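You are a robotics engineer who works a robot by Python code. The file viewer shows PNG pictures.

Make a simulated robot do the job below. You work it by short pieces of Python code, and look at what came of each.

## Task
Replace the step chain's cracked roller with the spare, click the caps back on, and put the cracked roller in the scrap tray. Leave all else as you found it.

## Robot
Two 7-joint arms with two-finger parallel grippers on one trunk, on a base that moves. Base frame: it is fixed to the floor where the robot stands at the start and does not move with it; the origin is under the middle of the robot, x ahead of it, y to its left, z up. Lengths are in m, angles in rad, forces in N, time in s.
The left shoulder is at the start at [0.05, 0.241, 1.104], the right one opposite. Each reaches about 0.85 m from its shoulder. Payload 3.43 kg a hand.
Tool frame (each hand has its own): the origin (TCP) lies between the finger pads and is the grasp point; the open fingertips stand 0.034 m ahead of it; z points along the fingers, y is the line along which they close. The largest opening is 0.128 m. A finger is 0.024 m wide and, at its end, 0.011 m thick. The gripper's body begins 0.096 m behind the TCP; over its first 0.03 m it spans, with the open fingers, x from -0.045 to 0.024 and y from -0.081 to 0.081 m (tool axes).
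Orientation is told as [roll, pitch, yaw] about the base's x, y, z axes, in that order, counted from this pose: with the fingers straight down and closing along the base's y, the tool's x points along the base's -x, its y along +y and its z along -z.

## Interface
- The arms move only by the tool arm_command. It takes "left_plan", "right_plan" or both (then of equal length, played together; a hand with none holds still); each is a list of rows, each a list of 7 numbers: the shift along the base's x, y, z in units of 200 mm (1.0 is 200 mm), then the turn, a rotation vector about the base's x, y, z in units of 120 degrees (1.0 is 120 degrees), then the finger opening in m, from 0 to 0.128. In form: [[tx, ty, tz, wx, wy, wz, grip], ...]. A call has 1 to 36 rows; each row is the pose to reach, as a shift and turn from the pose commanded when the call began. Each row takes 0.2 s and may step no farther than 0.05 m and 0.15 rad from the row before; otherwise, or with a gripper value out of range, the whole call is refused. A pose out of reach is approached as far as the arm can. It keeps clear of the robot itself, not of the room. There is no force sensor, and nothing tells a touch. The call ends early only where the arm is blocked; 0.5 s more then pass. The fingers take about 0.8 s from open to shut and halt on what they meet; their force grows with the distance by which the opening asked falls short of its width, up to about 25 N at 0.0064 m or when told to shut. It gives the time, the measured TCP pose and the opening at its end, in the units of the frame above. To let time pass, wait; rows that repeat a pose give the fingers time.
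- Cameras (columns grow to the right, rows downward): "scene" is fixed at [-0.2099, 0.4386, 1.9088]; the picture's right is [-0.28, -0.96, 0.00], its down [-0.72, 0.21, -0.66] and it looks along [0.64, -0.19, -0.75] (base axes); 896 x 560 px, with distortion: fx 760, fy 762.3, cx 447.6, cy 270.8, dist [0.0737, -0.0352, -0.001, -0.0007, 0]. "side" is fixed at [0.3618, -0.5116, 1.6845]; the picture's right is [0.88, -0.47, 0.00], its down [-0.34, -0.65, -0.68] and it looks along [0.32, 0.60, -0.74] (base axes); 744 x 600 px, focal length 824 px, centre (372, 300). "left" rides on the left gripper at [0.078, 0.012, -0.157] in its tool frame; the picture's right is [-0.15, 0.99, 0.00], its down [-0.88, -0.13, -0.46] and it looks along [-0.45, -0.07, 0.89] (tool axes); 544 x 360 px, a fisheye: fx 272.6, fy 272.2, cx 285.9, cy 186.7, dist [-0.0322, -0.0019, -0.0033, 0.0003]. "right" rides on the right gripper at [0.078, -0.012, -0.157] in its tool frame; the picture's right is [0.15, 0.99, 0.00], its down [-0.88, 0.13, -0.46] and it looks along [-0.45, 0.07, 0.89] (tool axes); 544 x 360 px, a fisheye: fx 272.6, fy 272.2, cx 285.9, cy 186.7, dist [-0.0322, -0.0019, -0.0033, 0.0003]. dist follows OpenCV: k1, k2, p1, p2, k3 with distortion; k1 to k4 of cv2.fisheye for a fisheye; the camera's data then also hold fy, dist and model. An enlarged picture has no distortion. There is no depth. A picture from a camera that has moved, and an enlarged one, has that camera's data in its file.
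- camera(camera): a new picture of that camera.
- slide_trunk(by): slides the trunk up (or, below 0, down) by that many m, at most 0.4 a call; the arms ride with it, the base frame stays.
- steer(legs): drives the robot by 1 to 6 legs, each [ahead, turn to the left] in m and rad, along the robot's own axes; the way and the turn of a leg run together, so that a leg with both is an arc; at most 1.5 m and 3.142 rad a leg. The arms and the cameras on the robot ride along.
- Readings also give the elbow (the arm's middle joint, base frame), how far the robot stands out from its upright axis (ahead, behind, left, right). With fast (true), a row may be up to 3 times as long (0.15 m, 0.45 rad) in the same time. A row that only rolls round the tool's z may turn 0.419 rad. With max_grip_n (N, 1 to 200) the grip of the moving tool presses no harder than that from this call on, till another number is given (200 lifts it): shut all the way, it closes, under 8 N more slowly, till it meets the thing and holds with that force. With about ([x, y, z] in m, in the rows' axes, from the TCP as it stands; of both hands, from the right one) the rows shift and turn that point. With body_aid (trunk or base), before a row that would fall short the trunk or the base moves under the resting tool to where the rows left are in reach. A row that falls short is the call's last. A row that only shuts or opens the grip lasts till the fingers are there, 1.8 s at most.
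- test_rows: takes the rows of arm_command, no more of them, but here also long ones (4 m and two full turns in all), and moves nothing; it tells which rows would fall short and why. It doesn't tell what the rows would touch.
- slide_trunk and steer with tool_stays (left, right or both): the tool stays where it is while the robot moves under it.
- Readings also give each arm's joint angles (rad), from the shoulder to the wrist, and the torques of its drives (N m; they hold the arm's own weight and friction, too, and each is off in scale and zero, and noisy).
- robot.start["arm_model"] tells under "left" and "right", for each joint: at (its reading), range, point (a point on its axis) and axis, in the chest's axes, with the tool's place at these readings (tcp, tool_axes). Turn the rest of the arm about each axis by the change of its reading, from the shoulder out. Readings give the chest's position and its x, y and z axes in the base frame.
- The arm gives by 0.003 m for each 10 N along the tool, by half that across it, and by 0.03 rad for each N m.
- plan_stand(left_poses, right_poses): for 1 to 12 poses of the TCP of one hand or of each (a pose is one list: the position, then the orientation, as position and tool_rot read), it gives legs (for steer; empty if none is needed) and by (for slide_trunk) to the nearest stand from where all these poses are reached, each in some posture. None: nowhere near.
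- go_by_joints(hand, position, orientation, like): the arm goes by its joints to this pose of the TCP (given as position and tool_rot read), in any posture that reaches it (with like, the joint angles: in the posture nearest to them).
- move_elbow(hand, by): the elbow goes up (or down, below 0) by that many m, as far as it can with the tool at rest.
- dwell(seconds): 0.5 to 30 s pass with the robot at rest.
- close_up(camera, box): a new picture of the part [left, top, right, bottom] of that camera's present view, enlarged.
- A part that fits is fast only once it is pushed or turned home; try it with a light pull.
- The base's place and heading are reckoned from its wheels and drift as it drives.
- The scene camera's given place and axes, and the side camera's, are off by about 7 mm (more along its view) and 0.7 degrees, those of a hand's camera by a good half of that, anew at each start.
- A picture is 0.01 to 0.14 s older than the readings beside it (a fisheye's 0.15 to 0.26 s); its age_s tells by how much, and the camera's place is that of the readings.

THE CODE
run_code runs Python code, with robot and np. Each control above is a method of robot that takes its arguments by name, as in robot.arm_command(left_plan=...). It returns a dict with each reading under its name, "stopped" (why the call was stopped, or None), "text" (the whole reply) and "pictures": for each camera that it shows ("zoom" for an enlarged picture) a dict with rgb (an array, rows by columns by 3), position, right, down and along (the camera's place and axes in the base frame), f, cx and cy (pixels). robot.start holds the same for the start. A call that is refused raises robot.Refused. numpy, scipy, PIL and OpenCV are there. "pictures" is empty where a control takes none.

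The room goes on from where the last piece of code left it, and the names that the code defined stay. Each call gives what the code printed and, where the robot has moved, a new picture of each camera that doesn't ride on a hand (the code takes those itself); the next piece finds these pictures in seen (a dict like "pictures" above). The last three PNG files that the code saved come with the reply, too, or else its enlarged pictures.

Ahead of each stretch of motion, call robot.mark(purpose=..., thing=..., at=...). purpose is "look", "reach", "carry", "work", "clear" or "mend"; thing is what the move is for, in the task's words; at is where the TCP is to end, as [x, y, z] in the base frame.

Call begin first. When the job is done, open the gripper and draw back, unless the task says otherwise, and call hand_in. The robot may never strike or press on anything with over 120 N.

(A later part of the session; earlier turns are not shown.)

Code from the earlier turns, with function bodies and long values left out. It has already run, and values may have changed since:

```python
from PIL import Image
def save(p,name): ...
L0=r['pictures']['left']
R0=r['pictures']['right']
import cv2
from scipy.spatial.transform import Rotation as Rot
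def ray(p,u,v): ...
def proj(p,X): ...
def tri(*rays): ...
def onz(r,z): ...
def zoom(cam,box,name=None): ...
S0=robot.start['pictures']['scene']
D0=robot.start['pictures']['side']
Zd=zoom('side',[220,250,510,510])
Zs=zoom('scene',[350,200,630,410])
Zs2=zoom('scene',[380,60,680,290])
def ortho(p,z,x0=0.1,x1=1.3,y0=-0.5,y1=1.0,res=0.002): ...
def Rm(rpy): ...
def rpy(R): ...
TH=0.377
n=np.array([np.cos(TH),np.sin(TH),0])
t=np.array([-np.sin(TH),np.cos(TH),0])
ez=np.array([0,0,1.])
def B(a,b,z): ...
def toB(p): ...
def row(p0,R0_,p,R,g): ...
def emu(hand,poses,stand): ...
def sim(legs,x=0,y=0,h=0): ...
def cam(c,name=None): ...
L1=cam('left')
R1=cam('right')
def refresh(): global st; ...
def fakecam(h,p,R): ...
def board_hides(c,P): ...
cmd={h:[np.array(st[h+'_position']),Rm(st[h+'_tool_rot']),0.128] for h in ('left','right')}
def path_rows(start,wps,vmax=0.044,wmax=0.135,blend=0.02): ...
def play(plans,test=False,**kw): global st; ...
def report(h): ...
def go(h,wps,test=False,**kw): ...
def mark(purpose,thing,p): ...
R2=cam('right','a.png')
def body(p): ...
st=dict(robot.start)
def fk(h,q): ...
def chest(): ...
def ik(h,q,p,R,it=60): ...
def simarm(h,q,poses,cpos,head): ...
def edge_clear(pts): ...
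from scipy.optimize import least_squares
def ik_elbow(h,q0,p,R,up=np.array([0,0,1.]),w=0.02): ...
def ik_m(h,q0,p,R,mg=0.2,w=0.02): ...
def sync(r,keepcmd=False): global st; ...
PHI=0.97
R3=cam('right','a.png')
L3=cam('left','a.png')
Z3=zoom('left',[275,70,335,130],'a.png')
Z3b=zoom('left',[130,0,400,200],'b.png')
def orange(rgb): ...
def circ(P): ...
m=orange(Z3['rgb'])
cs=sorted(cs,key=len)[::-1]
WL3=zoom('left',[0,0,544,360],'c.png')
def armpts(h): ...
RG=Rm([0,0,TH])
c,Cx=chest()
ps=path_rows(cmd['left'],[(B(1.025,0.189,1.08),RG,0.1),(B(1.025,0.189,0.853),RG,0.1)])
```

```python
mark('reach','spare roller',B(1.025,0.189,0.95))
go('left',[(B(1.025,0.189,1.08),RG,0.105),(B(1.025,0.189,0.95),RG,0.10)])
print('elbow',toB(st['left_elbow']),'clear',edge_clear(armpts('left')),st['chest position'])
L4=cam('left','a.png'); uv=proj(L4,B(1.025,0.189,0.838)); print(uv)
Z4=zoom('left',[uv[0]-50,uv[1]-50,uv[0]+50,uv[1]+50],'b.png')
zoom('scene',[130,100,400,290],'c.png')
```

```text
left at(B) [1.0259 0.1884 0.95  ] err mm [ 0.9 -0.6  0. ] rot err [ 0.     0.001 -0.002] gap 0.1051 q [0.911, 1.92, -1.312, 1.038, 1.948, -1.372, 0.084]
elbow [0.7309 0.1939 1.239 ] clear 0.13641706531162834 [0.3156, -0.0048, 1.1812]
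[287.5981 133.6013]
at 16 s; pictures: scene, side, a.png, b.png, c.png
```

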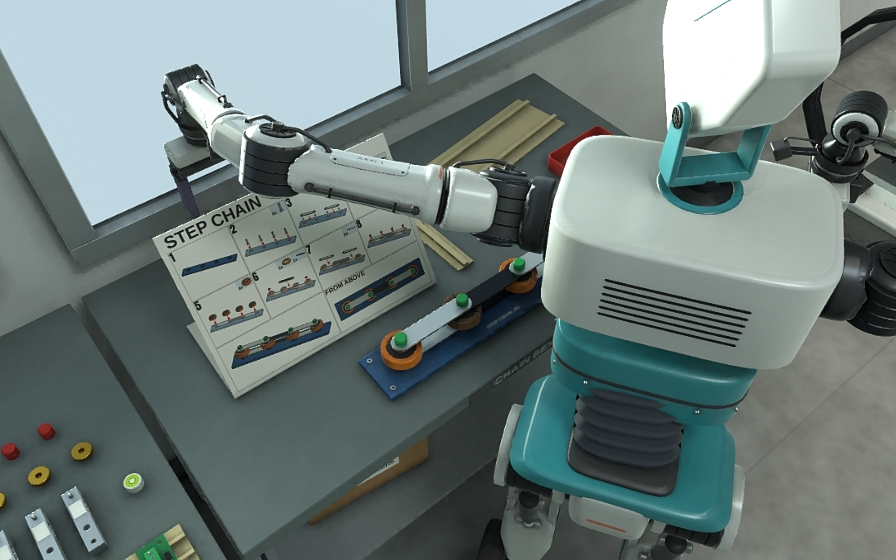

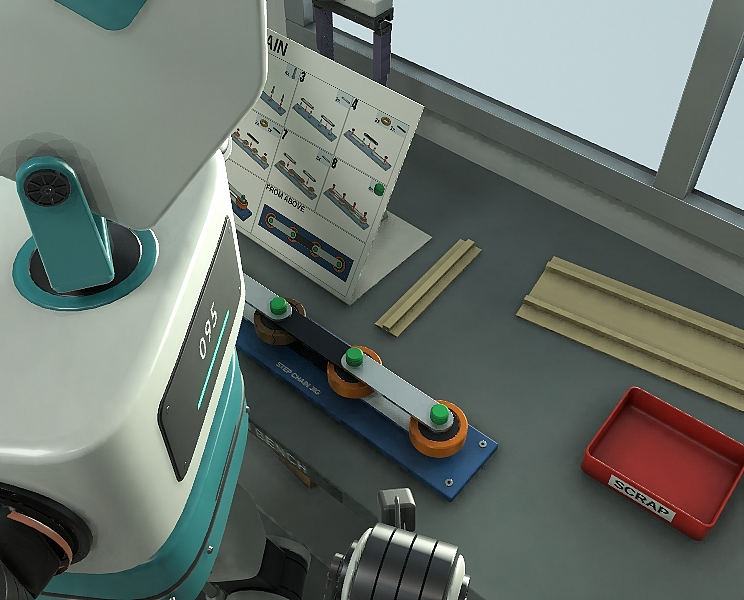

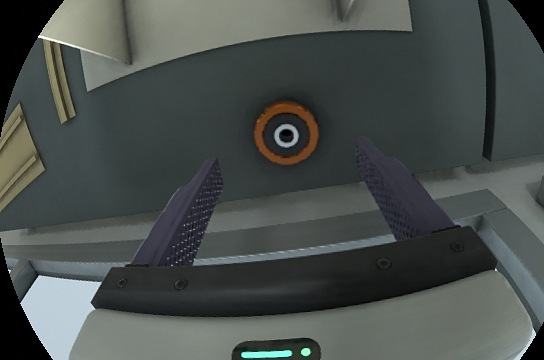

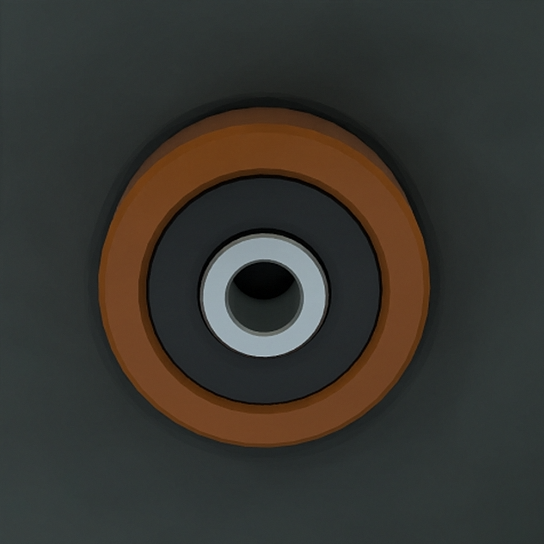

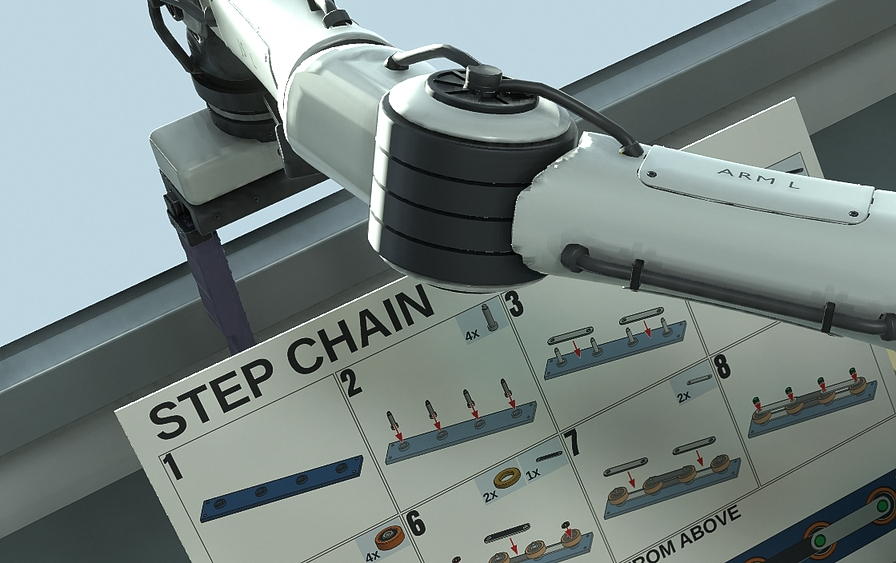

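```python
def gray_ring(Z):
    g=cv2.cvtColor(np.asarray(Z['rgb']).astype('uint8'),cv2.COLOR_RGB2HSV)
    m=((g[...,2]>105)&(g[...,1]<70)).astype('uint8'); m=cv2.morphologyEx(m,cv2.MORPH_OPEN,np.ones((3,3)))
    cs,_=cv2.findContours(m,cv2.RETR_CCOMP,cv2.CHAIN_APPROX_NONE); return sorted(cs,key=len)[::-1][:2]
def fitz(Z,cc,z): return circ(np.array([toB(onz(ray(Z,*u),z)) for u in cc[::3,0]]))
for z in (0.83,0.835,0.84,0.845):
    print(z,[fitz(Z,cc,z) for Z in (Z3,Z4) for cc in gray_ring(Z)])
def tire_in(Z):
    cs,_=cv2.findContours(cv2.morphologyEx(orange(Z['rgb']),cv2.MORPH_OPEN,np.ones((3,3))),cv2.RETR_CCOMP,cv2.CHAIN_APPROX_NONE); return sorted(cs,key=len)[::-1][:2]
for z in (0.825,0.83,0.835,0.84):
    print(z,[fitz(Z,cc,z) for Z in (Z3,Z4) for cc in tire_in(Z)])
Z4b=zoom('left',[60,0,430,200],'a.png')
```

```text
0.83 [(array([1.0269, 0.1894]), np.float64(0.012541151148472447)), (array([1.0269, 0.1894]), np.float64(0.008242016120772458)), (array([1.0298, 0.1873]), np.float64(0.0124726389563911)), (array([1.0298, 0.1873]), np.float64(0.008077807669080643))]
0.835 [(array([1.0261, 0.1892]), np.float64(0.01240966497585489)), (array([1.0261, 0.1892]), np.float64(0.008155603705986109)), (array([1.0284, 0.1875]), np.float64(0.012246767189701361)), (array([1.0283, 0.1875]), np.float64(0.00793152357510529))]
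0.84 [(array([1.0252, 0.189 ]), np.float64(0.012278178803245225)), (array([1.0252, 0.189 ]), np.float64(0.008069191291182722)), (array([1.0269, 0.1877]), np.float64(0.012020895422986342)), (array([1.0269, 0.1877]), np.float64(0.007785239481162091))]
0.845 [(array([1.0244, 0.1887]), np.float64(0.012146692630542306)), (array([1.0244, 0.1887]), np.float64(0.007982778876459097)), (array([1.0255, 0.1879]), np.float64(0.011795023656349896)), (array([1.0254, 0.1879]), np.float64(0.007638955387024893))]
0.825 [(array([1.0267, 0.1894]), np.float64(0.03491555701043148)), (array([1.0272, 0.1895]), np.float64(0.02497199767217699)), (array([1.0293, 0.1873]), np.float64(0.03492537284318917)), (array([1.0304, 0.1872]), np.float64(0.024719827462516178))]
0.83 [(array([1.0259, 0.1892]), np.float64(0.03455328727591513)), (array([1.0264, 0.1893]), np.float64(0.02471289829814817)), (array([1.0279, 0.1875]), np.float64(0.03430414600500431)), (array([1.029 , 0.1874]), np.float64(0.024280129357527092))]
0.835 [(array([1.0251, 0.1889]), np.float64(0.034191017541448786)), (array([1.0256, 0.189 ]), np.float64(0.024453798924068574)), (array([1.0265, 0.1877]), np.float64(0.033682919166819196)), (array([1.0275, 0.1876]), np.float64(0.023840431252560648))]
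0.84 [(array([1.0243, 0.1887]), np.float64(0.033828747806935795)), (array([1.0248, 0.1888]), np.float64(0.024194699550004976)), (array([1.0251, 0.1879]), np.float64(0.03306169232860998)), (array([1.0261, 0.1878]), np.float64(0.023400733147548883))]
at 16 s; pictures: a.png
```

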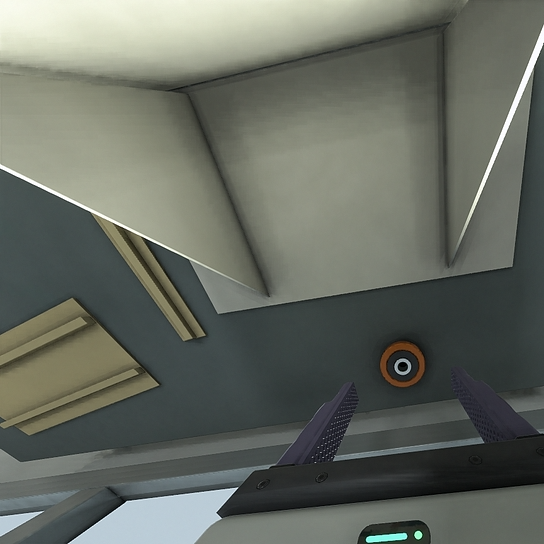

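```python
def corner(Z,uv,w=5):
    g=cv2.cvtColor(np.asarray(Z['rgb']).astype('uint8'),cv2.COLOR_RGB2GRAY).astype('float32')
    return cv2.cornerSubPix(g,np.array([[uv]],'float32'),(w,w),(-1,-1),(3,40,0.01))[0,0]
c3=[corner(Z3b,u) for u in [(121,267),(489,197)]]; c4=[corner(Z4b,u) for u in [(219,313),(513,266)]]; print(c3,c4)
for z in (0.81,0.815,0.82,0.825):
    a=[toB(onz(ray(Z3b,*u),z)) for u in c3]; b=[toB(onz(ray(Z4b,*u),z)) for u in c4]
    print(z,np.linalg.norm(a[0]-a[1]),np.linalg.norm(b[0]-b[1]),a,b)
for u,v in zip(c3,c4): print(toB(tri(ray(Z3b,*u),ray(Z4b,*v))[0]))
# fingertips in the left camera, to check its mounting
Zf=zoom('left',[180,110,400,210],'a.png')
pt=np.array(st['left_position']);Rt=Rm(st['left_tool_rot']); g=st['left_finger_gap']/2
im=np.asarray(Zf['rgb']).astype('uint8').copy()
for s in (-1,1):
    for x in (-0.012,0.012):
        for y in (g,g+0.011):
            u=proj(Zf,pt+Rt@np.array([x,s*y,0.034])); cv2.circle(im,(int(u[0]),int(u[1])),2,(255,255,0),-1)
Image.fromarray(im).resize((1088,1088)).save('a.png')
```

```text
[array([121.5699, 267.5516], dtype=float32), array([487.8045, 196.9097], dtype=float32)] [array([217.6972, 313.5494], dtype=float32), array([511.8403, 266.1492], dtype=float32)]
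0.81 0.4147871915076246 0.4094224115052834 [array([ 0.9159, -0.0647,  0.81  ]), array([0.9201, 0.3501, 0.81  ])] [array([ 0.92 , -0.064,  0.81 ]), array([0.9244, 0.3454, 0.81  ])]
0.815 0.41061344234775715 0.4025088280621008 [array([ 0.9162, -0.0624,  0.815 ]), array([0.9204, 0.3482, 0.815 ])] [array([ 0.9205, -0.0596,  0.815 ]), array([0.9248, 0.3429, 0.815 ])]
0.82 0.40643969318788975 0.3955952446189182 [array([ 0.9165, -0.06  ,  0.82  ]), array([0.9207, 0.3464, 0.82  ])] [array([ 0.921 , -0.0551,  0.82  ]), array([0.9252, 0.3405, 0.82  ])]
0.825 0.40226594402802235 0.38868166117573527 [array([ 0.9169, -0.0577,  0.825 ]), array([0.921 , 0.3446, 0.825 ])] [array([ 0.9215, -0.0507,  0.825 ]), array([0.9257, 0.338 , 0.825 ])]
[ 0.9177 -0.0659  0.8078]
[0.9192 0.3662 0.7672]
at 16 s; pictures: a.png
```

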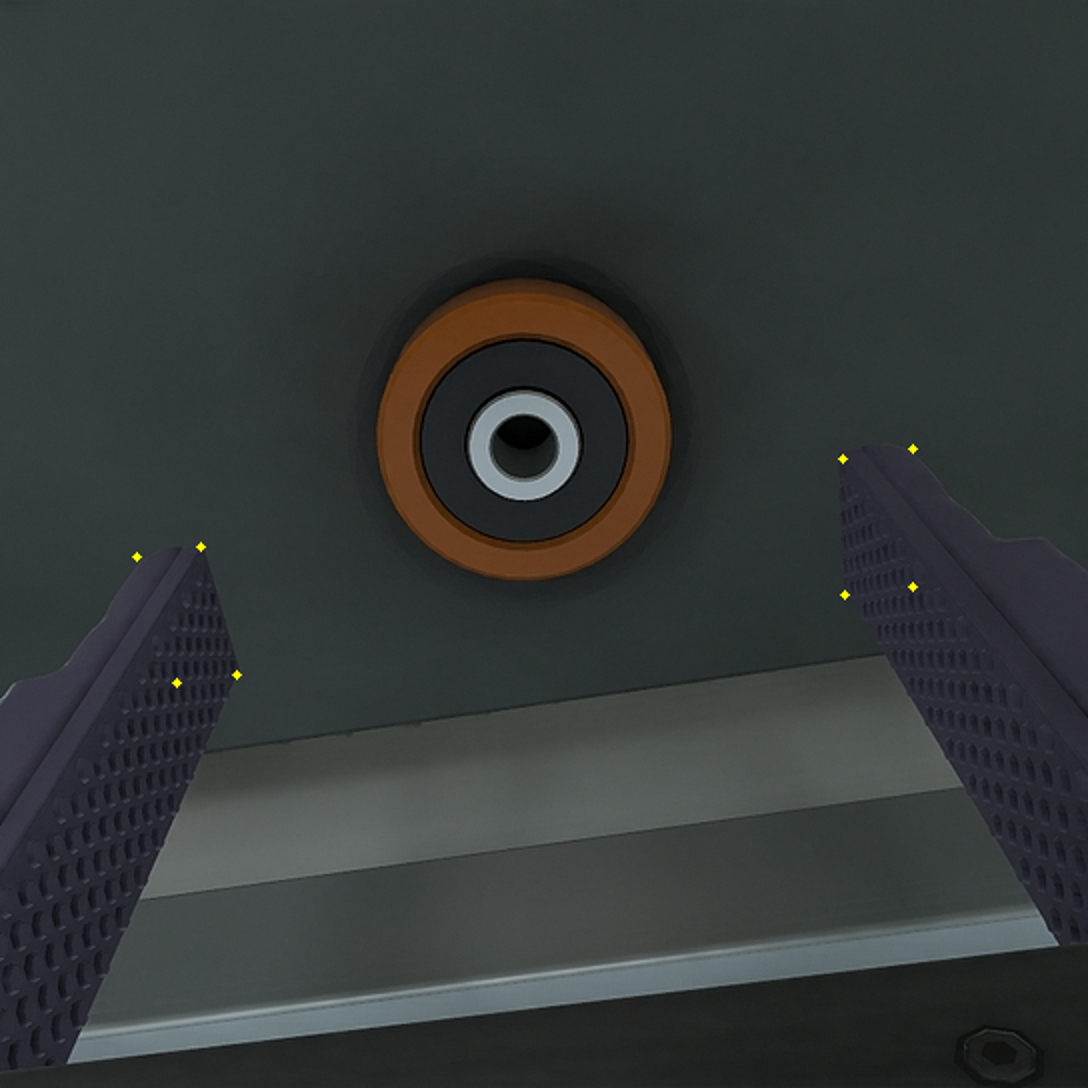

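```python
def warp_to(src,Z):
    H,W_=Z['rgb'].shape[:2]; u,v=np.meshgrid(np.arange(W_),np.arange(H))
    d=((u.ravel()-Z['cx'])/Z['f'])[:,None]*Z['right']+((v.ravel()-Z['cy'])/Z['f'])[:,None]*Z['down']+Z['along']
    uv=proj(src,src['position']+d).astype('float32')
    return cv2.remap(np.asarray(src['rgb']).astype('uint8'),uv[:,0].reshape(H,W_),uv[:,1].reshape(H,W_),cv2.INTER_CUBIC)
def gray(a): return cv2.cvtColor(np.asarray(a).astype('uint8'),cv2.COLOR_RGB2GRAY)
for src,Z in ((L4,Z4b),(L3,Z3b)):
    w=warp_to(src,Z); g1=gray(w); g2=gray(Z['rgb'])
    f=cv2.goodFeaturesToTrack(g2,25,0.05,40); f2,ok,err=cv2.calcOpticalFlowPyrLK(g2,g1,f,None,winSize=(21,21))
    print(np.round(np.c_[f[:,0],(f2-f)[:,0]][err[:,0]<8],1).tolist())
def orthoB(p,z,n0,n1,t0,t1,res):
    ns=np.arange(n1,n0,-res); ts=np.arange(t1,t0,-res); N_,T_=np.meshgrid(ns,ts,indexing='ij')
    P=N_.ravel()[:,None]*n+T_.ravel()[:,None]*t+z*ez; uv=proj(p,P).astype('float32')
    return cv2.remap(np.asarray(p['rgb']).astype('uint8'),uv[:,0].reshape(N_.shape),uv[:,1].reshape(N_.shape),cv2.INTER_CUBIC)
ims=[]
for z in (0.80,0.815):
    a=gray(orthoB(L3,z,0.82,1.14,-0.45,0.65,0.001)); b=gray(orthoB(L4,z,0.82,1.14,-0.45,0.65,0.001))
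    ims.append(np.dstack([a,b,b]))
Image.fromarray(np.clip(np.vstack(ims)*1.6,0,255).astype('uint8')).save('a.png')
```

```text
[[217.0, 512.0, -0.20000000298023224, -0.10000000149011612], [333.0, 460.0, -0.30000001192092896, -0.0], [191.0, 337.0, -0.30000001192092896, -0.10000000149011612], [483.0, 442.0, 0.10000000149011612, -0.0], [158.0, 384.0, -0.20000000298023224, -0.20000000298023224], [419.0, 531.0, -0.20000000298023224, -0.10000000149011612], [42.0, 512.0, -78.5, 117.0], [86.0, 323.0, -0.10000000149011612, -0.30000001192092896], [142.0, 238.0, -248.60000610351562, -207.5], [190.0, 260.0, -0.30000001192092896, -0.30000001192092896], [268.0, 468.0, -0.30000001192092896, -0.0], [269.0, 296.0, -0.4000000059604645, -0.20000000298023224], [335.0, 417.0, -0.20000000298023224, -0.10000000149011612], [5.0, 420.0, -131.6999969482422, 6.699999809265137], [91.0, 213.0, -227.1999969482422, -211.1999969482422], [539.0, 432.0, -0.10000000149011612, -0.10000000149011612], [1.0, 535.0, -95.19999694824219, 28.399999618530273]]
[[458.0, 68.0, -95.80000305175781, -167.3000030517578], [393.0, 3.0, 242.89999389648438, -49.900001525878906], [417.0, 51.0, -96.5999984741211, -144.0], [364.0, 63.0, 269.29998779296875, -144.8000030517578], [526.0, 34.0, -500.1000061035156, -126.9000015258789], [251.0, 10.0, 400.6000061035156, 22.0], [210.0, 20.0, 482.8999938964844, 23.799999237060547], [328.0, 81.0, 76.0, -171.60000610351562], [322.0, 41.0, 254.10000610351562, -131.5], [281.0, 52.0, 380.0, -78.80000305175781], [87.0, 299.0, -0.6000000238418579, -0.699999988079071], [241.0, 79.0, 414.5, -4.199999809265137], [169.0, 30.0, 456.8999938964844, 84.4000015258789], [28.0, 367.0, -0.5, -0.800000011920929], [122.0, 266.0, -0.800000011920929, -0.5], [487.0, 196.0, -0.800000011920929, -0.4000000059604645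]]
at 16 s; pictures: a.png
```

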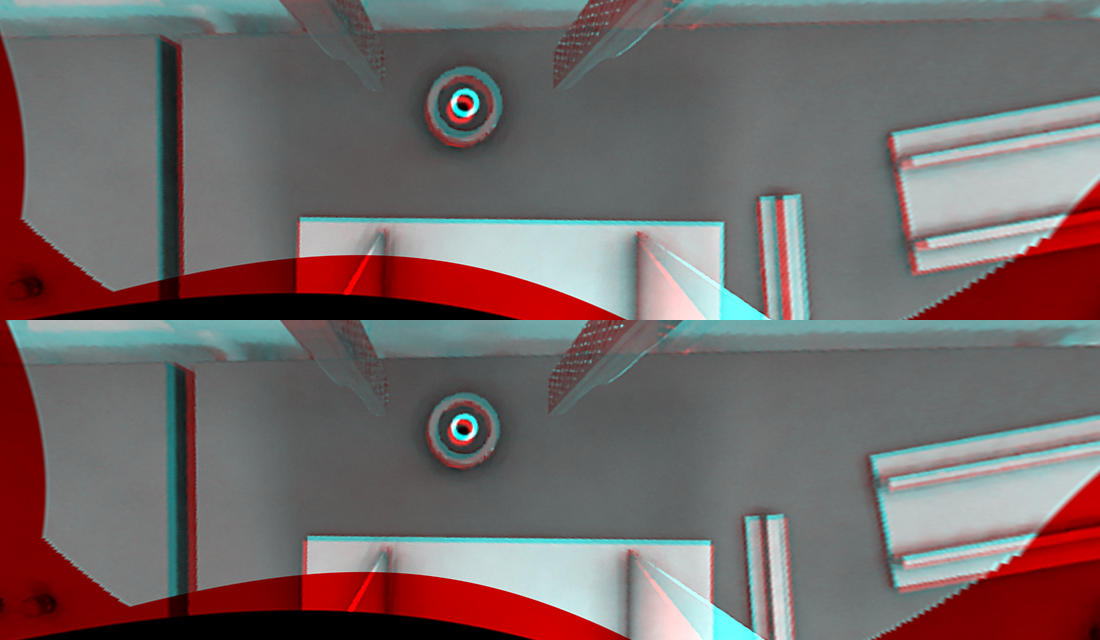

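```python
def blobs(p,kind='green',amin=8):
    hsv=cv2.cvtColor(np.asarray(p['rgb']).astype('uint8'),cv2.COLOR_RGB2HSV)
    m=((hsv[...,0]>55)&(hsv[...,0]<82)&(hsv[...,1]>120)&(hsv[...,2]>50)).astype('uint8')
    k,lab,stt,cen=cv2.connectedComponentsWithStats(m)
    return [(cen[i],stt[i,4]) for i in range(1,k) if stt[i,4]>=amin]
Zs4=zoom('scene',[350,230,560,410]); Zd4=zoom('side',[220,250,510,510])
guess={'c1':B(0.614,0.082,0.885),'c2':B(0.614,-0.049,0.885),'c3':B(0.614,-0.18,0.885),'c4':B(0.614,-0.311,0.885)}
pics={'Zs':(Zs,'scene',0),'Zs4':(Zs4,'scene',0),'Zd':(Zd,'side',0),'L0':(L0,'left',0),'R0':(R0,'right',0),'L1':(L1,'left',1),'R1':(R1,'right',1),'R3':(R3,'right',1),'WL3':(WL3,'left',2)}
for nm,(p,c,s) in pics.items():
    bl=blobs(p)
    for k,P in guess.items():
        u=proj(p,P); d=[np.linalg.norm(b[0]-u) for b in bl]
        if d and min(d)<25: i=int(np.argmin(d)); print(nm,k,np.round(bl[i][0],1),bl[i][1],np.round(bl[i][0]-u,1))
up=lambda p,s=2: np.array(Image.fromarray(np.asarray(p['rgb']).astype('uint8')).resize((p['rgb'].shape[1]*s,p['rgb'].shape[0]*s),Image.BICUBIC))
Image.fromarray(np.vstack([up(R1),up(L1)])).save('a.png'); Image.fromarray(np.vstack([up(R3),up(R2)])).save('b.png'); save(Zs4,'c.png')
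```

```text
Zs c1 [196.  376.2] 203 [-9.4  9.3]
Zs c2 [374.2 268.7] 995 [3.6 2.3]
Zs c3 [526.6 172.9] 923 [ 3.7 -0.8]
Zs c4 [667.6  83.1] 833 [ 3.6 -4.8]
Zs4 c1 [277.5 342.4] 1512 [3.2 8.2]
Zs4 c2 [471.1 218.8] 1266 [4.2 1.8]
Zs4 c3 [648.7 106.3] 1138 [ 4.1 -2.6]
Zd c2 [171.1 129.3] 1275 [  2.5 -10.9]
Zd c3 [346.5 247.2] 1430 [  3.9 -11.2]
Zd c4 [543.2 379.1] 1624 [  5.5 -11.8]
L0 c1 [233.9 235.5] 206 [ 7.4 -9.1]
R0 c1 [490.2 232.4] 86 [-1.6 -0. ]
R0 c3 [355.3 267.3] 26 [-1.6 -5.9]
L1 c1 [118.3  98.8] 244 [12.8 -5.9]
L1 c2 [ 55.7 126.7] 143 [ 8.2 -2.6]
L1 c3 [ 20.2 147.3] 108 [ 6.7 -0.2]
R1 c1 [499.6 105.7] 145 [-0.9  6.8]
R1 c2 [430.1  75. ] 224 [0.9 9.8]
R1 c3 [325.4  45.1] 281 [ 5.2 12.3]
R1 c4 [205.5  31.3] 274 [ 7.8 12.2]
R3 c3 [312.4   6.7] 287 [8.2 0.8]
R3 c4 [293. 130.] 331 [ 9.1 -3.6]
WL3 c1 [200.4  16. ] 252 [6.9 1.2]
WL3 c2 [136.3  38.9] 267 [7.  2.8]
WL3 c3 [78.2 60.6] 281 [8.  4.9]
WL3 c4 [24.4 80. ] 255 [8.8 6.1]
at 16 s; pictures: a.png, b.png, c.png
```

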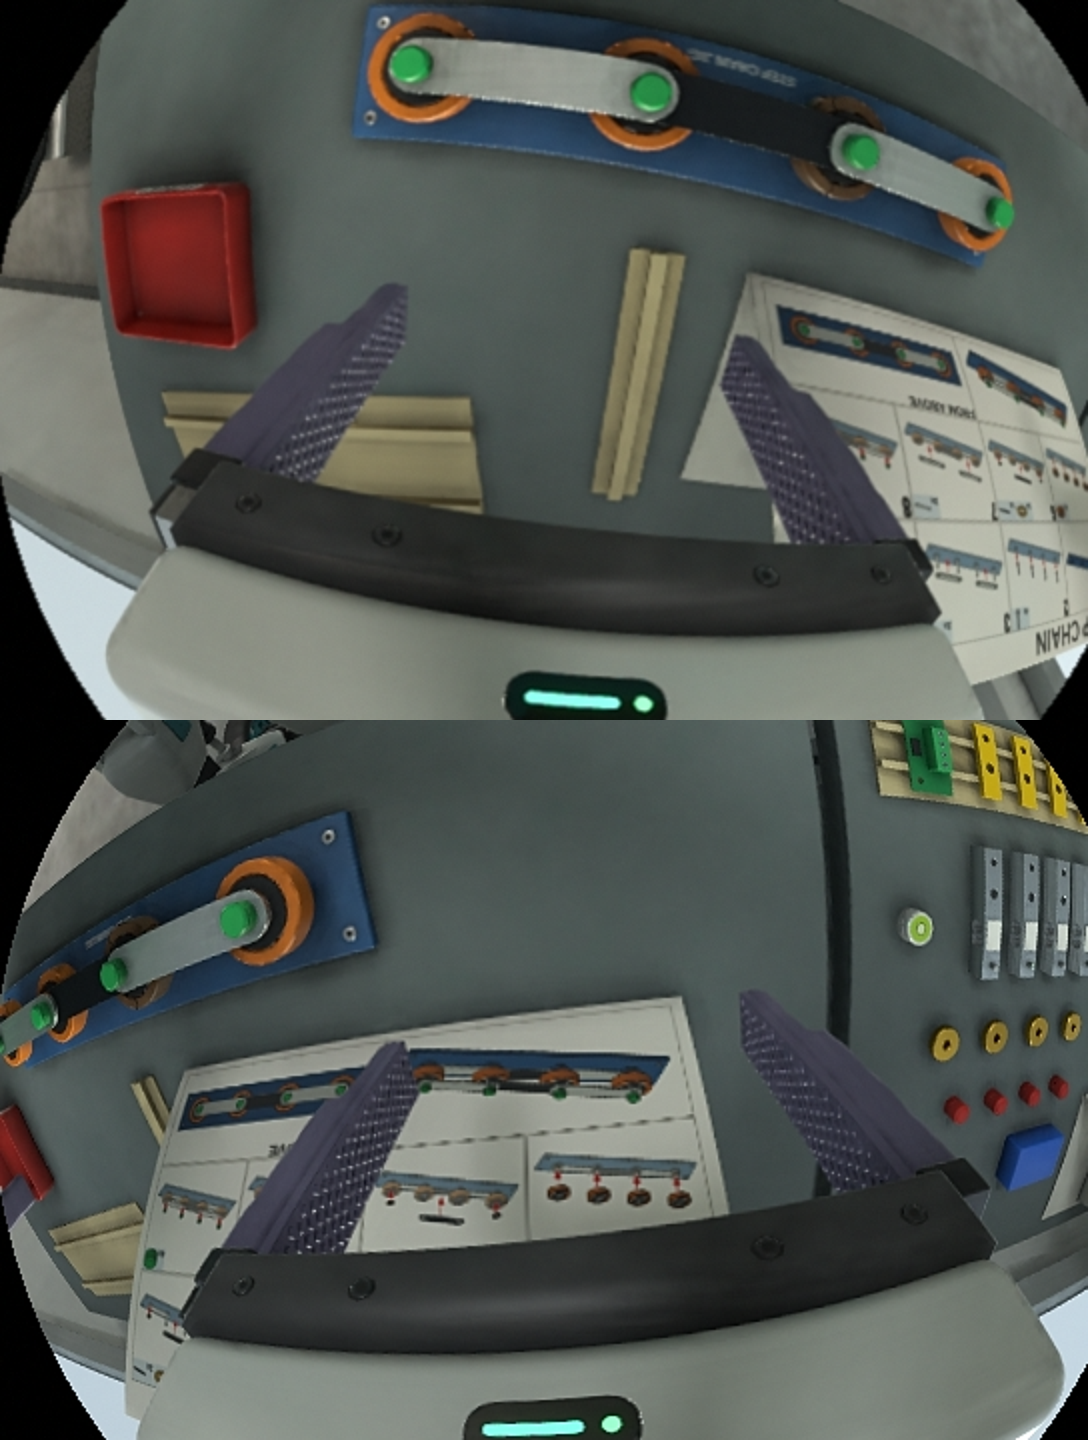

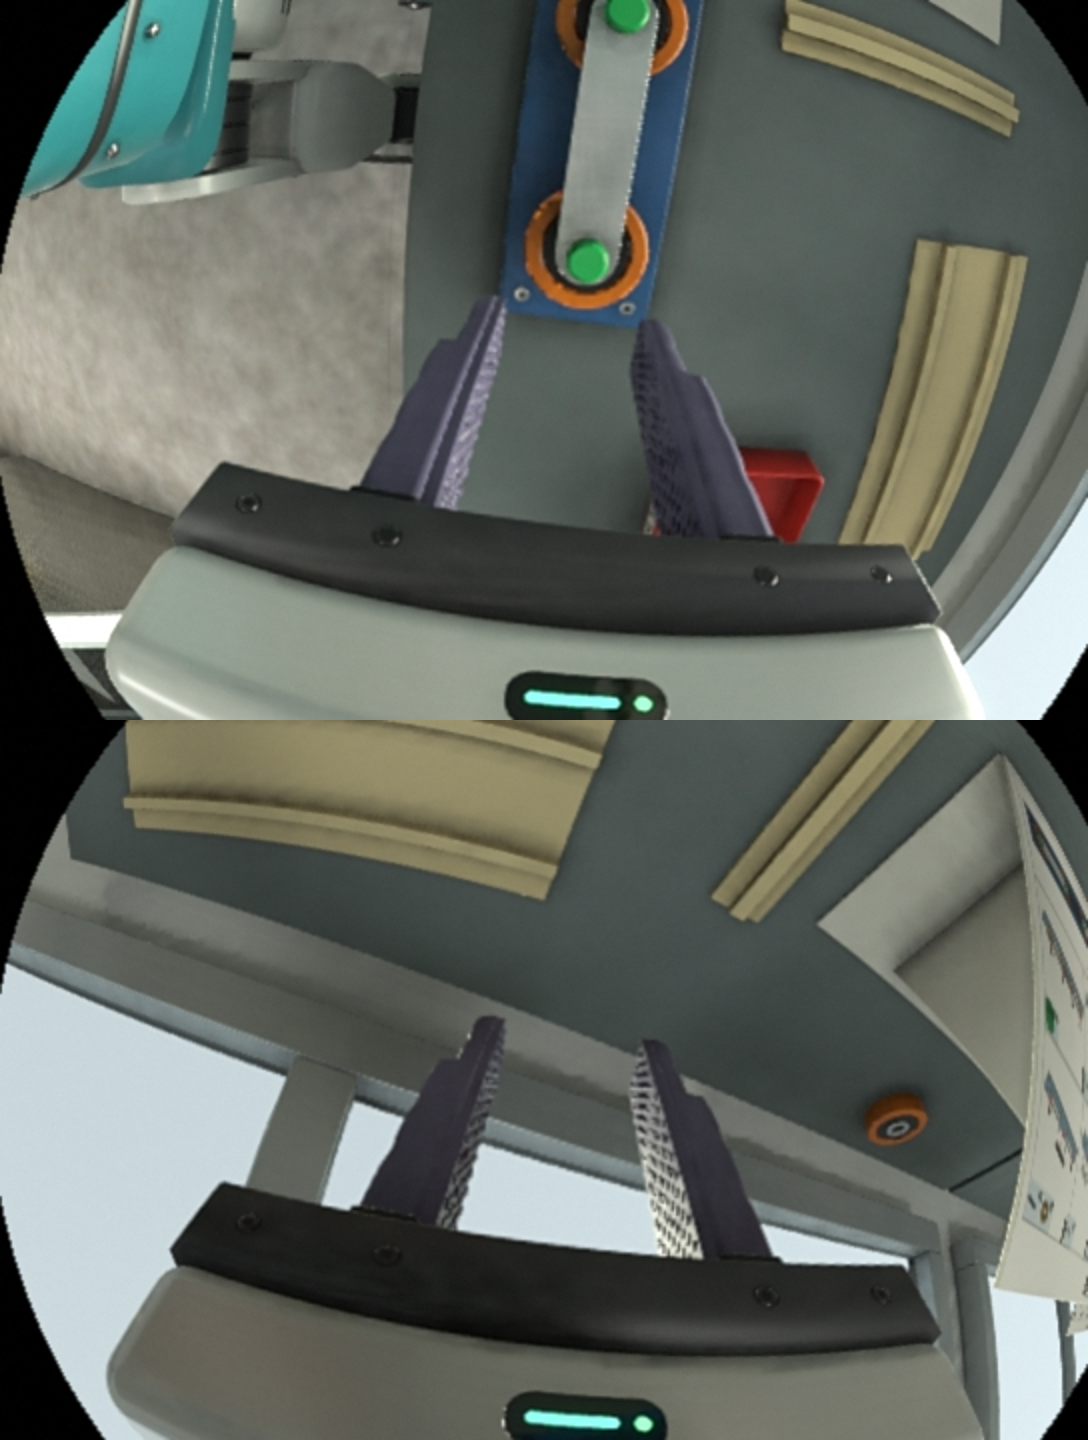

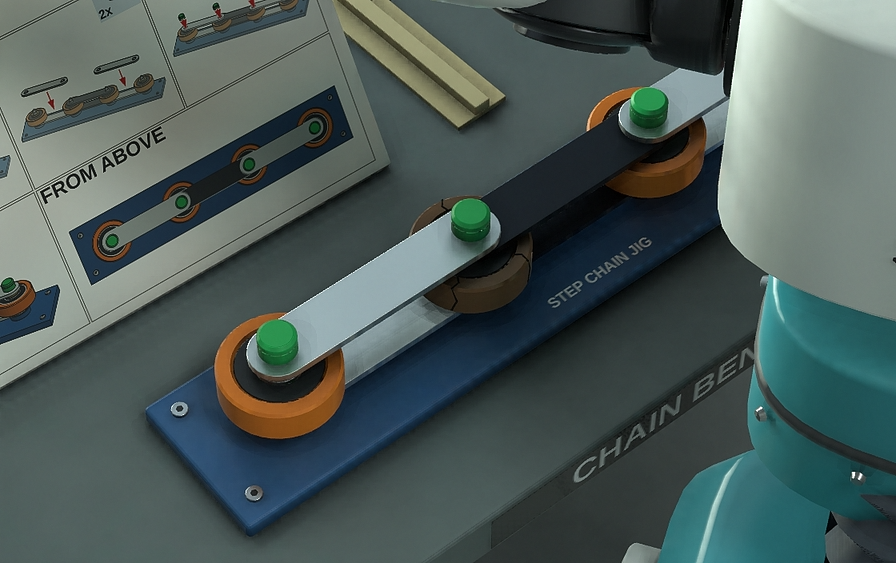

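```python
OBS=[]  # (picname, point, u, v, sigma)
PIC={}
def addpic(nm,p,c,s,shot=None): PIC[nm]=dict(p=p,c=c,s=s,shot=shot or nm)
def add(nm,d,sc=1,sig=0.7):
    for k,(u,v) in d.items(): OBS.append((nm,k,(u-0.5*(sc-1))/sc,(v-0.5*(sc-1))/sc,sig))
for nm,p,c,s,sh in [('Zs',Zs,'scene',0,None),('Zs4',Zs4,'scene',0,None),('Zs2',Zs2,'scene',0,None),('S0',S0,'scene',0,None),('Zd',Zd,'side',0,None),('D0',D0,'side',0,None),('L0',L0,'left',0,None),('R0',R0,'right',0,None),('L1',L1,'left',1,None),('R1',R1,'right',1,None),('R2',R2,'right',1,None),('R3',R3,'right',1,None),('WL3',WL3,'left',2,'L3'),('Z3b',Z3b,'left',2,'L3'),('Z4b',Z4b,'left',2,'L4'),('Zf',Zf,'left',2,'L4')]: addpic(nm,p,c,s,sh)
add('Zs',dict(c2=(374.2,268.7),c3=(526.6,172.9),c4=(667.6,83.1),sLB=(124,431),sLF=(188,503),sRF=(736,141),nNR=(404,163),nNL=(364,190),bBR=(305,222)),sig=1)
add('Zs4',dict(c1=(277.5,342.4),c2=(471.1,218.8),c3=(648.7,106.3),sLB=(179,409),sLF=(254,493),nNR=(505,98),nNL=(460,127),bBR=(389,165)),sig=1)
add('Zd',dict(c2=(171.1,129.3),c3=(346.5,247.2),c4=(543.2,379.1),sRB=(643,447),sRF=(566,536),nNR=(444,199),nNL=(395,171),bBR=(335,126)),sig=1)
add('Zs2',dict(wNL=(298,339),wFL=(179,266),wNR=(535,155),wFR=(419,95),sRF=(614,471)),sig=1.2)
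add('D0',dict(wNL=(516,315),wFL=(553,257),fBR=(431,237),bTR=(424,104),bTL=(212,0),bBL=(164,179)),sig=1)
add('S0',dict(bTR=(384,133),bTL=(153,238),bBL=(236,398)),sig=1)
add('L0',dict(c1=(233.9,235.5)),sig=.4); add('R0',dict(c1=(490.2,232.4)),sig=.4)
add('L1',dict(c1=(118.3,98.8),c2=(55.7,126.7),c3=(20.2,147.3)),sig=.4)
add('R1',dict(c1=(499.6,105.7),c2=(430.1,75),c3=(325.4,45.1),c4=(205.5,31.3)),sig=.4)
add('R3',dict(c4=(293,130)),sig=.4)
add('WL3',dict(c1=(200.4,16),c2=(136.3,38.9),c3=(78.2,60.6),c4=(24.4,80)),sig=.4)
add('R1',dict(sRF=(383,22),sRB=(370,118),nNR=(630,249),nNL=(685,255),nFR=(593,492),wNL=(470,398),wNR=(163,393),fBR=(682,478),bBR=(748,272),bBL=(1060,368)),2)
add('L1',dict(sLF=(328,117),sLB=(349,213),bBL=(681,276),bBR=(184,349),nNR=(132,363),nNL=(155,357),wNL=(136,482),wNR=(50,509)),2)
add('R3',dict(sRF=(521,294),sRB=(627,308),nNR=(782,49),nFR=(1009,135),wNL=(917,240),wFL=(1027,256),fBR=(1000,44)),2)
add('R2',dict(wFL=(545,179),wFR=(135,106),nFR=(712,177),fBR=(818,203),bBR=(1002,35),sp=(897,408),bTR=(997,565)),2)
add('Z3b',dict(fBR=(121.6,267.6),fBL=(487.8,196.9),nFL=(103,297),nFR=(72,304),wFL=(30,369),sp=(355,329)))
add('Z4b',dict(fBR=(217.7,313.5),fBL=(511.8,266.1),nFL=(205,336),nFR=(182,341),wFL=(160,386),wNL=(73,297),sp=(402.5,366.5)))
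add('WL3',dict(bTR=(117,186),bTL=(400,125),sLB=(238,70),sLF=(228,18)))
FIX=[]  # (picname, world point in that picture's own frame, u,v,sig)
for s_,x_,uv in [(-1,0.012,(200,545)),(-1,-0.012,(238,678)),(1,0.012,(840,457))]:
    FIX.append(('Zf',pt+Rt@np.array([x_,s_*g,0.034]),(uv[0]-.5)/2,(uv[1]-.5)/2,2.0))
def corr(p,x):
    M=np.stack([p['right'],p['down'],p['along']],1); return M,x
BASE_M={}
def campose(p,c,x):
    # x: 6 corrections in the axes of the camera's nominal mounting
    M=np.stack([p['right'],p['down'],p['along']],1); Mn=p.get('Mn',M)
    q=dict(p); Rr=Rot.from_rotvec(Mn@x[3:]).as_matrix(); M2=Rr@M
    q.update(position=p['position']+Mn@x[:3],right=M2[:,0],down=M2[:,1],along=M2[:,2]); return q
def setMn(p,ref): p['Mn']=np.stack([ref['right'],ref['down'],ref['along']],1); return p
for p_,r_ in ((WL3,L3),(Z3b,L3),(Z3,L3),(Z4b,L4),(Zf,L4),(Z4,L4)): setMn(p_,r_)
def solveBA(verbose=True,ref=2):
    names=sorted({o[1] for o in OBS}); shots=sorted({v['shot'] for v in PIC.values() if v['c'] in('left','right')}); stands=sorted({v['s'] for v in PIC.values()}-{0})
    X0=[]
    for k in names:
        rs=[ray(PIC[o[0]]['p'],o[2],o[3]) for o in OBS if o[1]==k]; X0.append(tri(*rs)[0] if len(rs)>1 and k not in('fBL','nFL') else onz(rs[0],0.81))
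    cams=['scene','side','left','right']; nc=24; ns=3*len(stands); nh=6*len(shots)
    def unpack(x): return dict(zip(cams,x[:nc].reshape(4,6))),dict(zip(stands,x[nc:nc+ns].reshape(-1,3))),dict(zip(shots,x[nc+ns:nc+ns+nh].reshape(-1,6))),dict(zip(names,x[nc+ns+nh:].reshape(-1,3)))
    def toodo(P,d): c0=np.array([0.316,-0.006,0]); return Rot.from_euler('z',d[2]).as_matrix()@(P-c0)+c0+[d[0],d[1],0]
    def res(x,det=False):
        C_,S_,H_,P_=unpack(x); r=[]; q={}
        for nm,v in PIC.items(): q[nm]=campose(v['p'],v['c'],C_[v['c']]+(H_[v['shot']] if v['shot'] in H_ else 0))
        for nm,k,u,v,sg in OBS:
            s=PIC[nm]['s']; P=P_[k] if s==0 else toodo(P_[k],S_[s]); r+=list((proj(q[nm],P)-[u,v])/sg)
        if det: return np.array(r).reshape(-1,2)
        for nm,P,u,v,sg in FIX: r+=list((proj(campose(PIC[nm]['p'],0,C_[PIC[nm]['c']]),P)-[u,v])/sg)
        for c in cams:
            sg=np.array([.004,.004,.008,.007,.007,.007]) if c in('scene','side') else np.array([.0025,.0025,.004,.004,.004,.004]); r+=list(C_[c]/sg)
        for s in stands: r+=list(S_[s]/[.01,.01,.02])
        for s in shots: r+=list(H_[s]/([.0007]*3+[.002]*3))
        return np.array(r)
    sol=least_squares(res,np.r_[np.zeros(nc+ns+nh),np.ravel(X0)],loss='soft_l1',f_scale=1.5,x_scale=0.003,max_nfev=25)
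    C_,S_,H_,P_=unpack(sol.x); cov=np.linalg.pinv(sol.jac.T@sol.jac); sd=unpack(np.sqrt(np.diag(cov)))
    if verbose:
        for c in cams: print(c,C_[c],sd[0][c])
        print(S_)
        for k in names: print(k,toB(toodo(P_[k],S_[ref])),sd[3][k])
        rr=res(sol.x,True); print('rms',np.sqrt((rr**2).mean())); print([(OBS[i][:2],np.round(rr[i],1).tolist()) for i in np.where(np.abs(rr).max(1)>2.5)[0]])
    return C_,S_,{k:toodo(P_[k],S_[ref]) for k in names}
CC,SS,PP=solveBA()
```

```text
scene [-0.001   0.0032 -0.0027 -0.0029 -0.0065  0.0057] [0.0032 0.003  0.0032 0.0022 0.0027 0.0038]
side [-0.      0.0019 -0.0043 -0.005  -0.0039 -0.0065] [0.0031 0.0032 0.0036 0.0027 0.0028 0.004 ]
left [ 0.0002 -0.0016  0.0007 -0.009  -0.0002  0.0024] [0.0007 0.0007 0.0013 0.0029 0.0027 0.0025]
right [ 0.0005 -0.0023 -0.0048  0.0014  0.0026 -0.0131] [0.001  0.0013 0.0015 0.0026 0.0025 0.0026]
{1: array([0.0016, 0.0004, 0.0103]), 2: array([0.0025, 0.0015, 0.0033])}
bBL [0.7317 0.355  0.807 ] [0.0022 0.0019 0.0026]
bBR [ 0.7286 -0.0643  0.8031] [0.0017 0.0016 0.0018]
bTL [0.8845 0.3528 1.0656] [0.0024 0.0021 0.002 ]
bTR [ 0.8777 -0.0673  1.064 ] [0.0019 0.0022 0.0015]
c1 [0.6167 0.0941 0.8745] [0.0014 0.0012 0.0015]
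c2 [ 0.6187 -0.0399  0.8751] [0.0015 0.0014 0.0015]
c3 [ 0.6208 -0.173   0.8748] [0.0017 0.0015 0.0016]
c4 [ 0.6228 -0.3066  0.875 ] [0.002  0.0018 0.0018]
fBL [0.9239 0.3587 0.7838] [0.0036 0.0048 0.0126]
fBR [ 0.9197 -0.0668  0.8035] [0.0019 0.002  0.0018]
nFL [ 0.9456 -0.0994  0.8085] [0.0022 0.0031 0.0037]
nFR [ 0.9465 -0.1417  0.8049] [0.002  0.0022 0.0018]
nNL [ 0.7265 -0.1166  0.8023] [0.0018 0.0016 0.0019]
nNR [ 0.7287 -0.1546  0.8026] [0.0018 0.0017 0.0019]
sLB [0.6516 0.1401 0.8135] [0.0016 0.0014 0.0018]
sLF [0.5817 0.1387 0.8128] [0.0015 0.0014 0.0017]
sRB [ 0.659  -0.3507  0.8135] [0.0022 0.002  0.0023]
sRF [ 0.589  -0.352   0.8133] [0.0021 0.0018 0.0021]
sp [1.0319 0.1886 0.825 ] [0.0024 0.0023 0.0029]
wFL [ 1.0092 -0.233   0.8032] [0.0023 0.0025 0.002 ]
wFR [ 1.0648 -0.5647  0.8049] [0.031  0.0137 0.0257]
wNL [ 0.8709 -0.2572  0.8026] [0.0021 0.0022 0.002 ]
wNR [ 0.9303 -0.5915  0.8005] [0.0066 0.0045 0.0055]
rms 0.5761062840305139
[(('D0', 'bTR'), [-0.7, 3.3])]
at 16 s; pictures: none, as the robot has not moved
```

```python
def fix(p,c): return campose(p,c,CC[c])
Z4c=fix(Z4,'left'); print([fitz(Z4c,cc,0.824) for cc in gray_ring(Z4)],[fitz(fix(Z3,'left'),cc,0.824) for cc in gray_ring(Z3)])
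def edge_clear(pts):
    d=9
    for a,b in ((pts[1],pts[3]),(pts[3],pts[5])):
        for s in np.linspace(0,1,60):
            q=toB(a+s*(b-a)); d=min(d,np.sqrt((q[0]-0.885)**2+(q[2]-1.067)**2+max(0,q[1]-0.355,-0.07-q[1])**2))
    return d
c,Cx=chest(); hd=np.arctan2(Cx[0,1],Cx[0,0])
pg=B(1.031,0.1885,0.840)
ps=[(a,b) for a,b,_ in path_rows(cmd['left'],[(pg,RG,0.1,0.025)])]
x=simarm('left',st['left_joint angles'],ps,c,hd)[-1]; print('as is',x[0],toB(x[2][3]),edge_clear(x[2]))
for mg in (0.6,0.45,0.3):
    q,e=ik_m('left',[0.3,2.0,-1.0,1.0,2.2,-1.2,0],Cx@(cmd['left'][0]-c),Cx@RG,mg=mg) if mg<0.5 else (None,0)
    if q is None: continue
    x=simarm('left',q,ps,c,hd)[-1]; print(mg,q,'elbow now',toB(fk('left',q)[2][3]@Cx+c),'->',x[0],toB(x[2][3]),edge_clear(x[2]))
```

```text
[(array([1.0329, 0.1871]), np.float64(0.012734179132809432)), (array([1.0328, 0.1872]), np.float64(0.008247112624644733))] [(array([1.0311, 0.1896]), np.float64(0.01269180051583506)), (array([1.0311, 0.1896]), np.float64(0.00834103100092533))]
as is [ 0.9445  1.7508 -1.6597  0.9147  2.1344 -1.1062 -0.0024] [0.758  0.171  1.2009] 0.06895771234406652
0.45 [ 0.3161  1.996  -1.185   1.0359  2.4123 -1.1706 -0.062 ] elbow now [0.7443 0.1583 1.2891] -> [ 0.3128  1.7632 -1.2789  0.9148  2.4167 -1.0151 -0.0911] [0.7705 0.1515 1.2216] 0.07910778881544334
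0.3 [ 0.1638  2.0229 -1.1726  1.0359  2.5623 -1.1267 -0.1248] elbow now [0.7504 0.1436 1.2998] -> [ 0.1269  1.7764 -1.1776  0.9148  2.517  -0.9899 -0.1284] [0.7749 0.1437 1.2271] 0.08194812017120172
at 16 s; pictures: none, as the robot has not moved
```

```python
pg=B(1.032,0.1878,0.840)
mark('reach','spare roller',pg)
sync(robot.move_elbow(hand='left',by=0.05),keepcmd=True); report('left'); print(toB(st['left_elbow']),st['chest position'])
c,Cx=chest(); hd=np.arctan2(Cx[0,1],Cx[0,0])
wp=[(B(1.032,0.1878,0.89),RG,0.1,0.04),(pg,RG,0.1,0.02)]
x=simarm('left',st['left_joint angles'],[(a,b) for a,b,_ in path_rows(cmd['left'],wp)],c,hd)[-1]; print(x[0],edge_clear(x[2]))
if edge_clear(x[2])>0.072:
    go('left',wp); print(toB(st['left_elbow']),edge_clear(armpts('left')),st['left_joint torques'])
L5=cam('left','a.png'); Z5=setMn(zoom('left',[200,80,380,240],'b.png'),L5)
zoom('side',[230,0,450,200],'c.png')
```

```text
left at(B) [1.0261 0.1883 0.9502] err mm [ 1.1 -0.7  0.2] rot err [ 0.     0.001 -0.002] gap 0.1002 q [0.403, 1.979, -1.197, 1.038, 2.33, -1.197, -0.03]
[0.7418 0.1666 1.2845] [0.3163, -0.005, 1.1836]
[ 0.4102  1.7513 -1.3362  0.9084  2.3686 -1.0269 -0.0754] 0.07829390150493973
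left at(B) [1.0311 0.1868 0.8386] err mm [-0.9 -1.  -1.4] rot err [-0.002  0.002 -0.002] gap 0.1002 q [0.429, 1.751, -1.344, 0.909, 2.356, -1.033, -0.07]
[0.7687 0.1574 1.2192] 0.07851749308218994 [0.8, 15.46, 2.65, -4.34, 0.02, -0.03, 0.09]
at 19 s; pictures: scene, side, a.png, b.png, c.png
```

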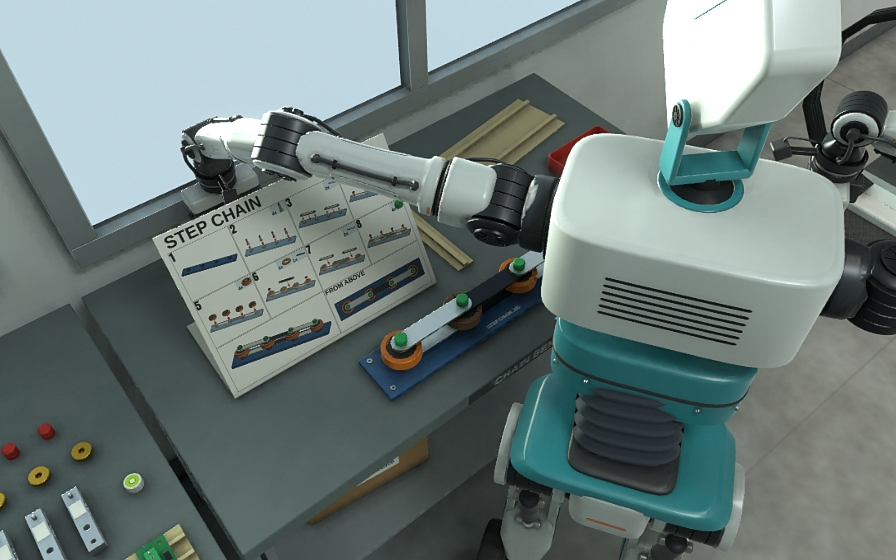

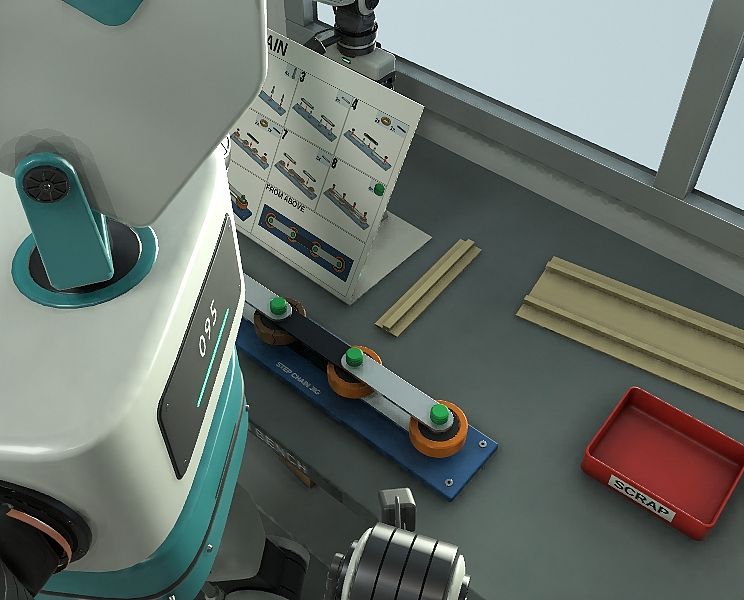

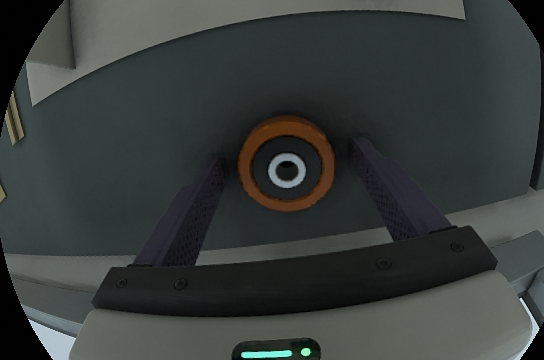

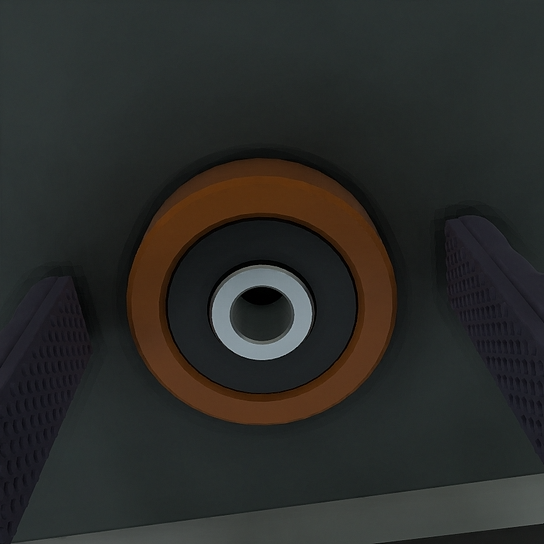

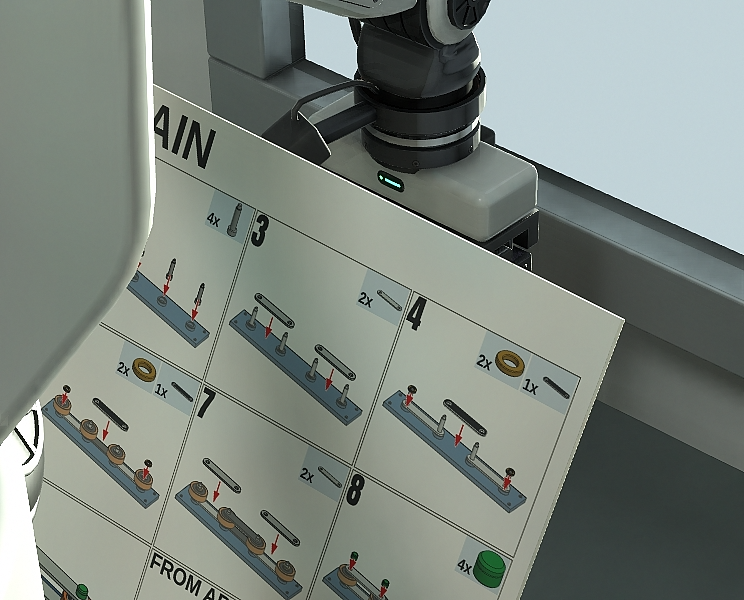

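```python
def ring2(Z,thr=None):
    g=cv2.cvtColor(np.asarray(Z['rgb']).astype('uint8'),cv2.COLOR_RGB2HSV)
    m=((g[...,2]>(thr or 95))&(g[...,1]<70)).astype('uint8'); m=cv2.morphologyEx(m,cv2.MORPH_OPEN,np.ones((3,3)))
    cs,_=cv2.findContours(m,cv2.RETR_CCOMP,cv2.CHAIN_APPROX_NONE); return sorted(cs,key=len)[::-1][:2]
for z in (0.822,0.824,0.826): print(z,[fitz(fix(Z5,'left'),cc,z) for cc in ring2(Z5)],[fitz(Z4c,cc,z) for cc in ring2(Z4)])
cen=fitz(fix(Z5,'left'),ring2(Z5)[0],0.824)[0]; off=cen-toB(st['left_position'])[:2]; print('offset',off)
def grip(h,g,**kw):
    return play({h:[(cmd[h][0],cmd[h][1],g)]},**kw)
if np.abs(off).max()<0.003:
    mark('reach','spare roller',cmd['left'][0])
    grip('left',0.0,max_grip_n=25)
    L6=cam('left'); Z6=setMn(zoom('left',[200,80,380,240],'a.png'),L6)
```

```text
0.822 [(array([1.0314, 0.189 ]), np.float64(0.01274254348305618)), (array([1.0313, 0.189 ]), np.float64(0.008324366462356882))] [(array([1.0334, 0.1871]), np.float64(0.01289051528814506)), (array([1.0333, 0.1871]), np.float64(0.008191266476557272))]
0.824 [(array([1.0305, 0.1891]), np.float64(0.012595617922913683)), (array([1.0304, 0.1891]), np.float64(0.00822838388183116))] [(array([1.0328, 0.1872]), np.float64(0.012799337192917308)), (array([1.0327, 0.1872]), np.float64(0.008133327436990481))]
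0.826 [(array([1.0296, 0.1892]), np.float64(0.012448692362747505)), (array([1.0295, 0.1892]), np.float64(0.008132401301328342))] [(array([1.0322, 0.1873]), np.float64(0.012708159097635584)), (array([1.0321, 0.1873]), np.float64(0.00807538839753142))]
offset [-0.0006  0.0023]
left at(B) [1.0311 0.1868 0.8387] err mm [-0.9 -1.  -1.3] rot err [-0.002  0.001 -0.002] gap 0.0691 q [0.429, 1.751, -1.344, 0.909, 2.356, -1.033, -0.07]
at 20 s; pictures: scene, side, a.png
```

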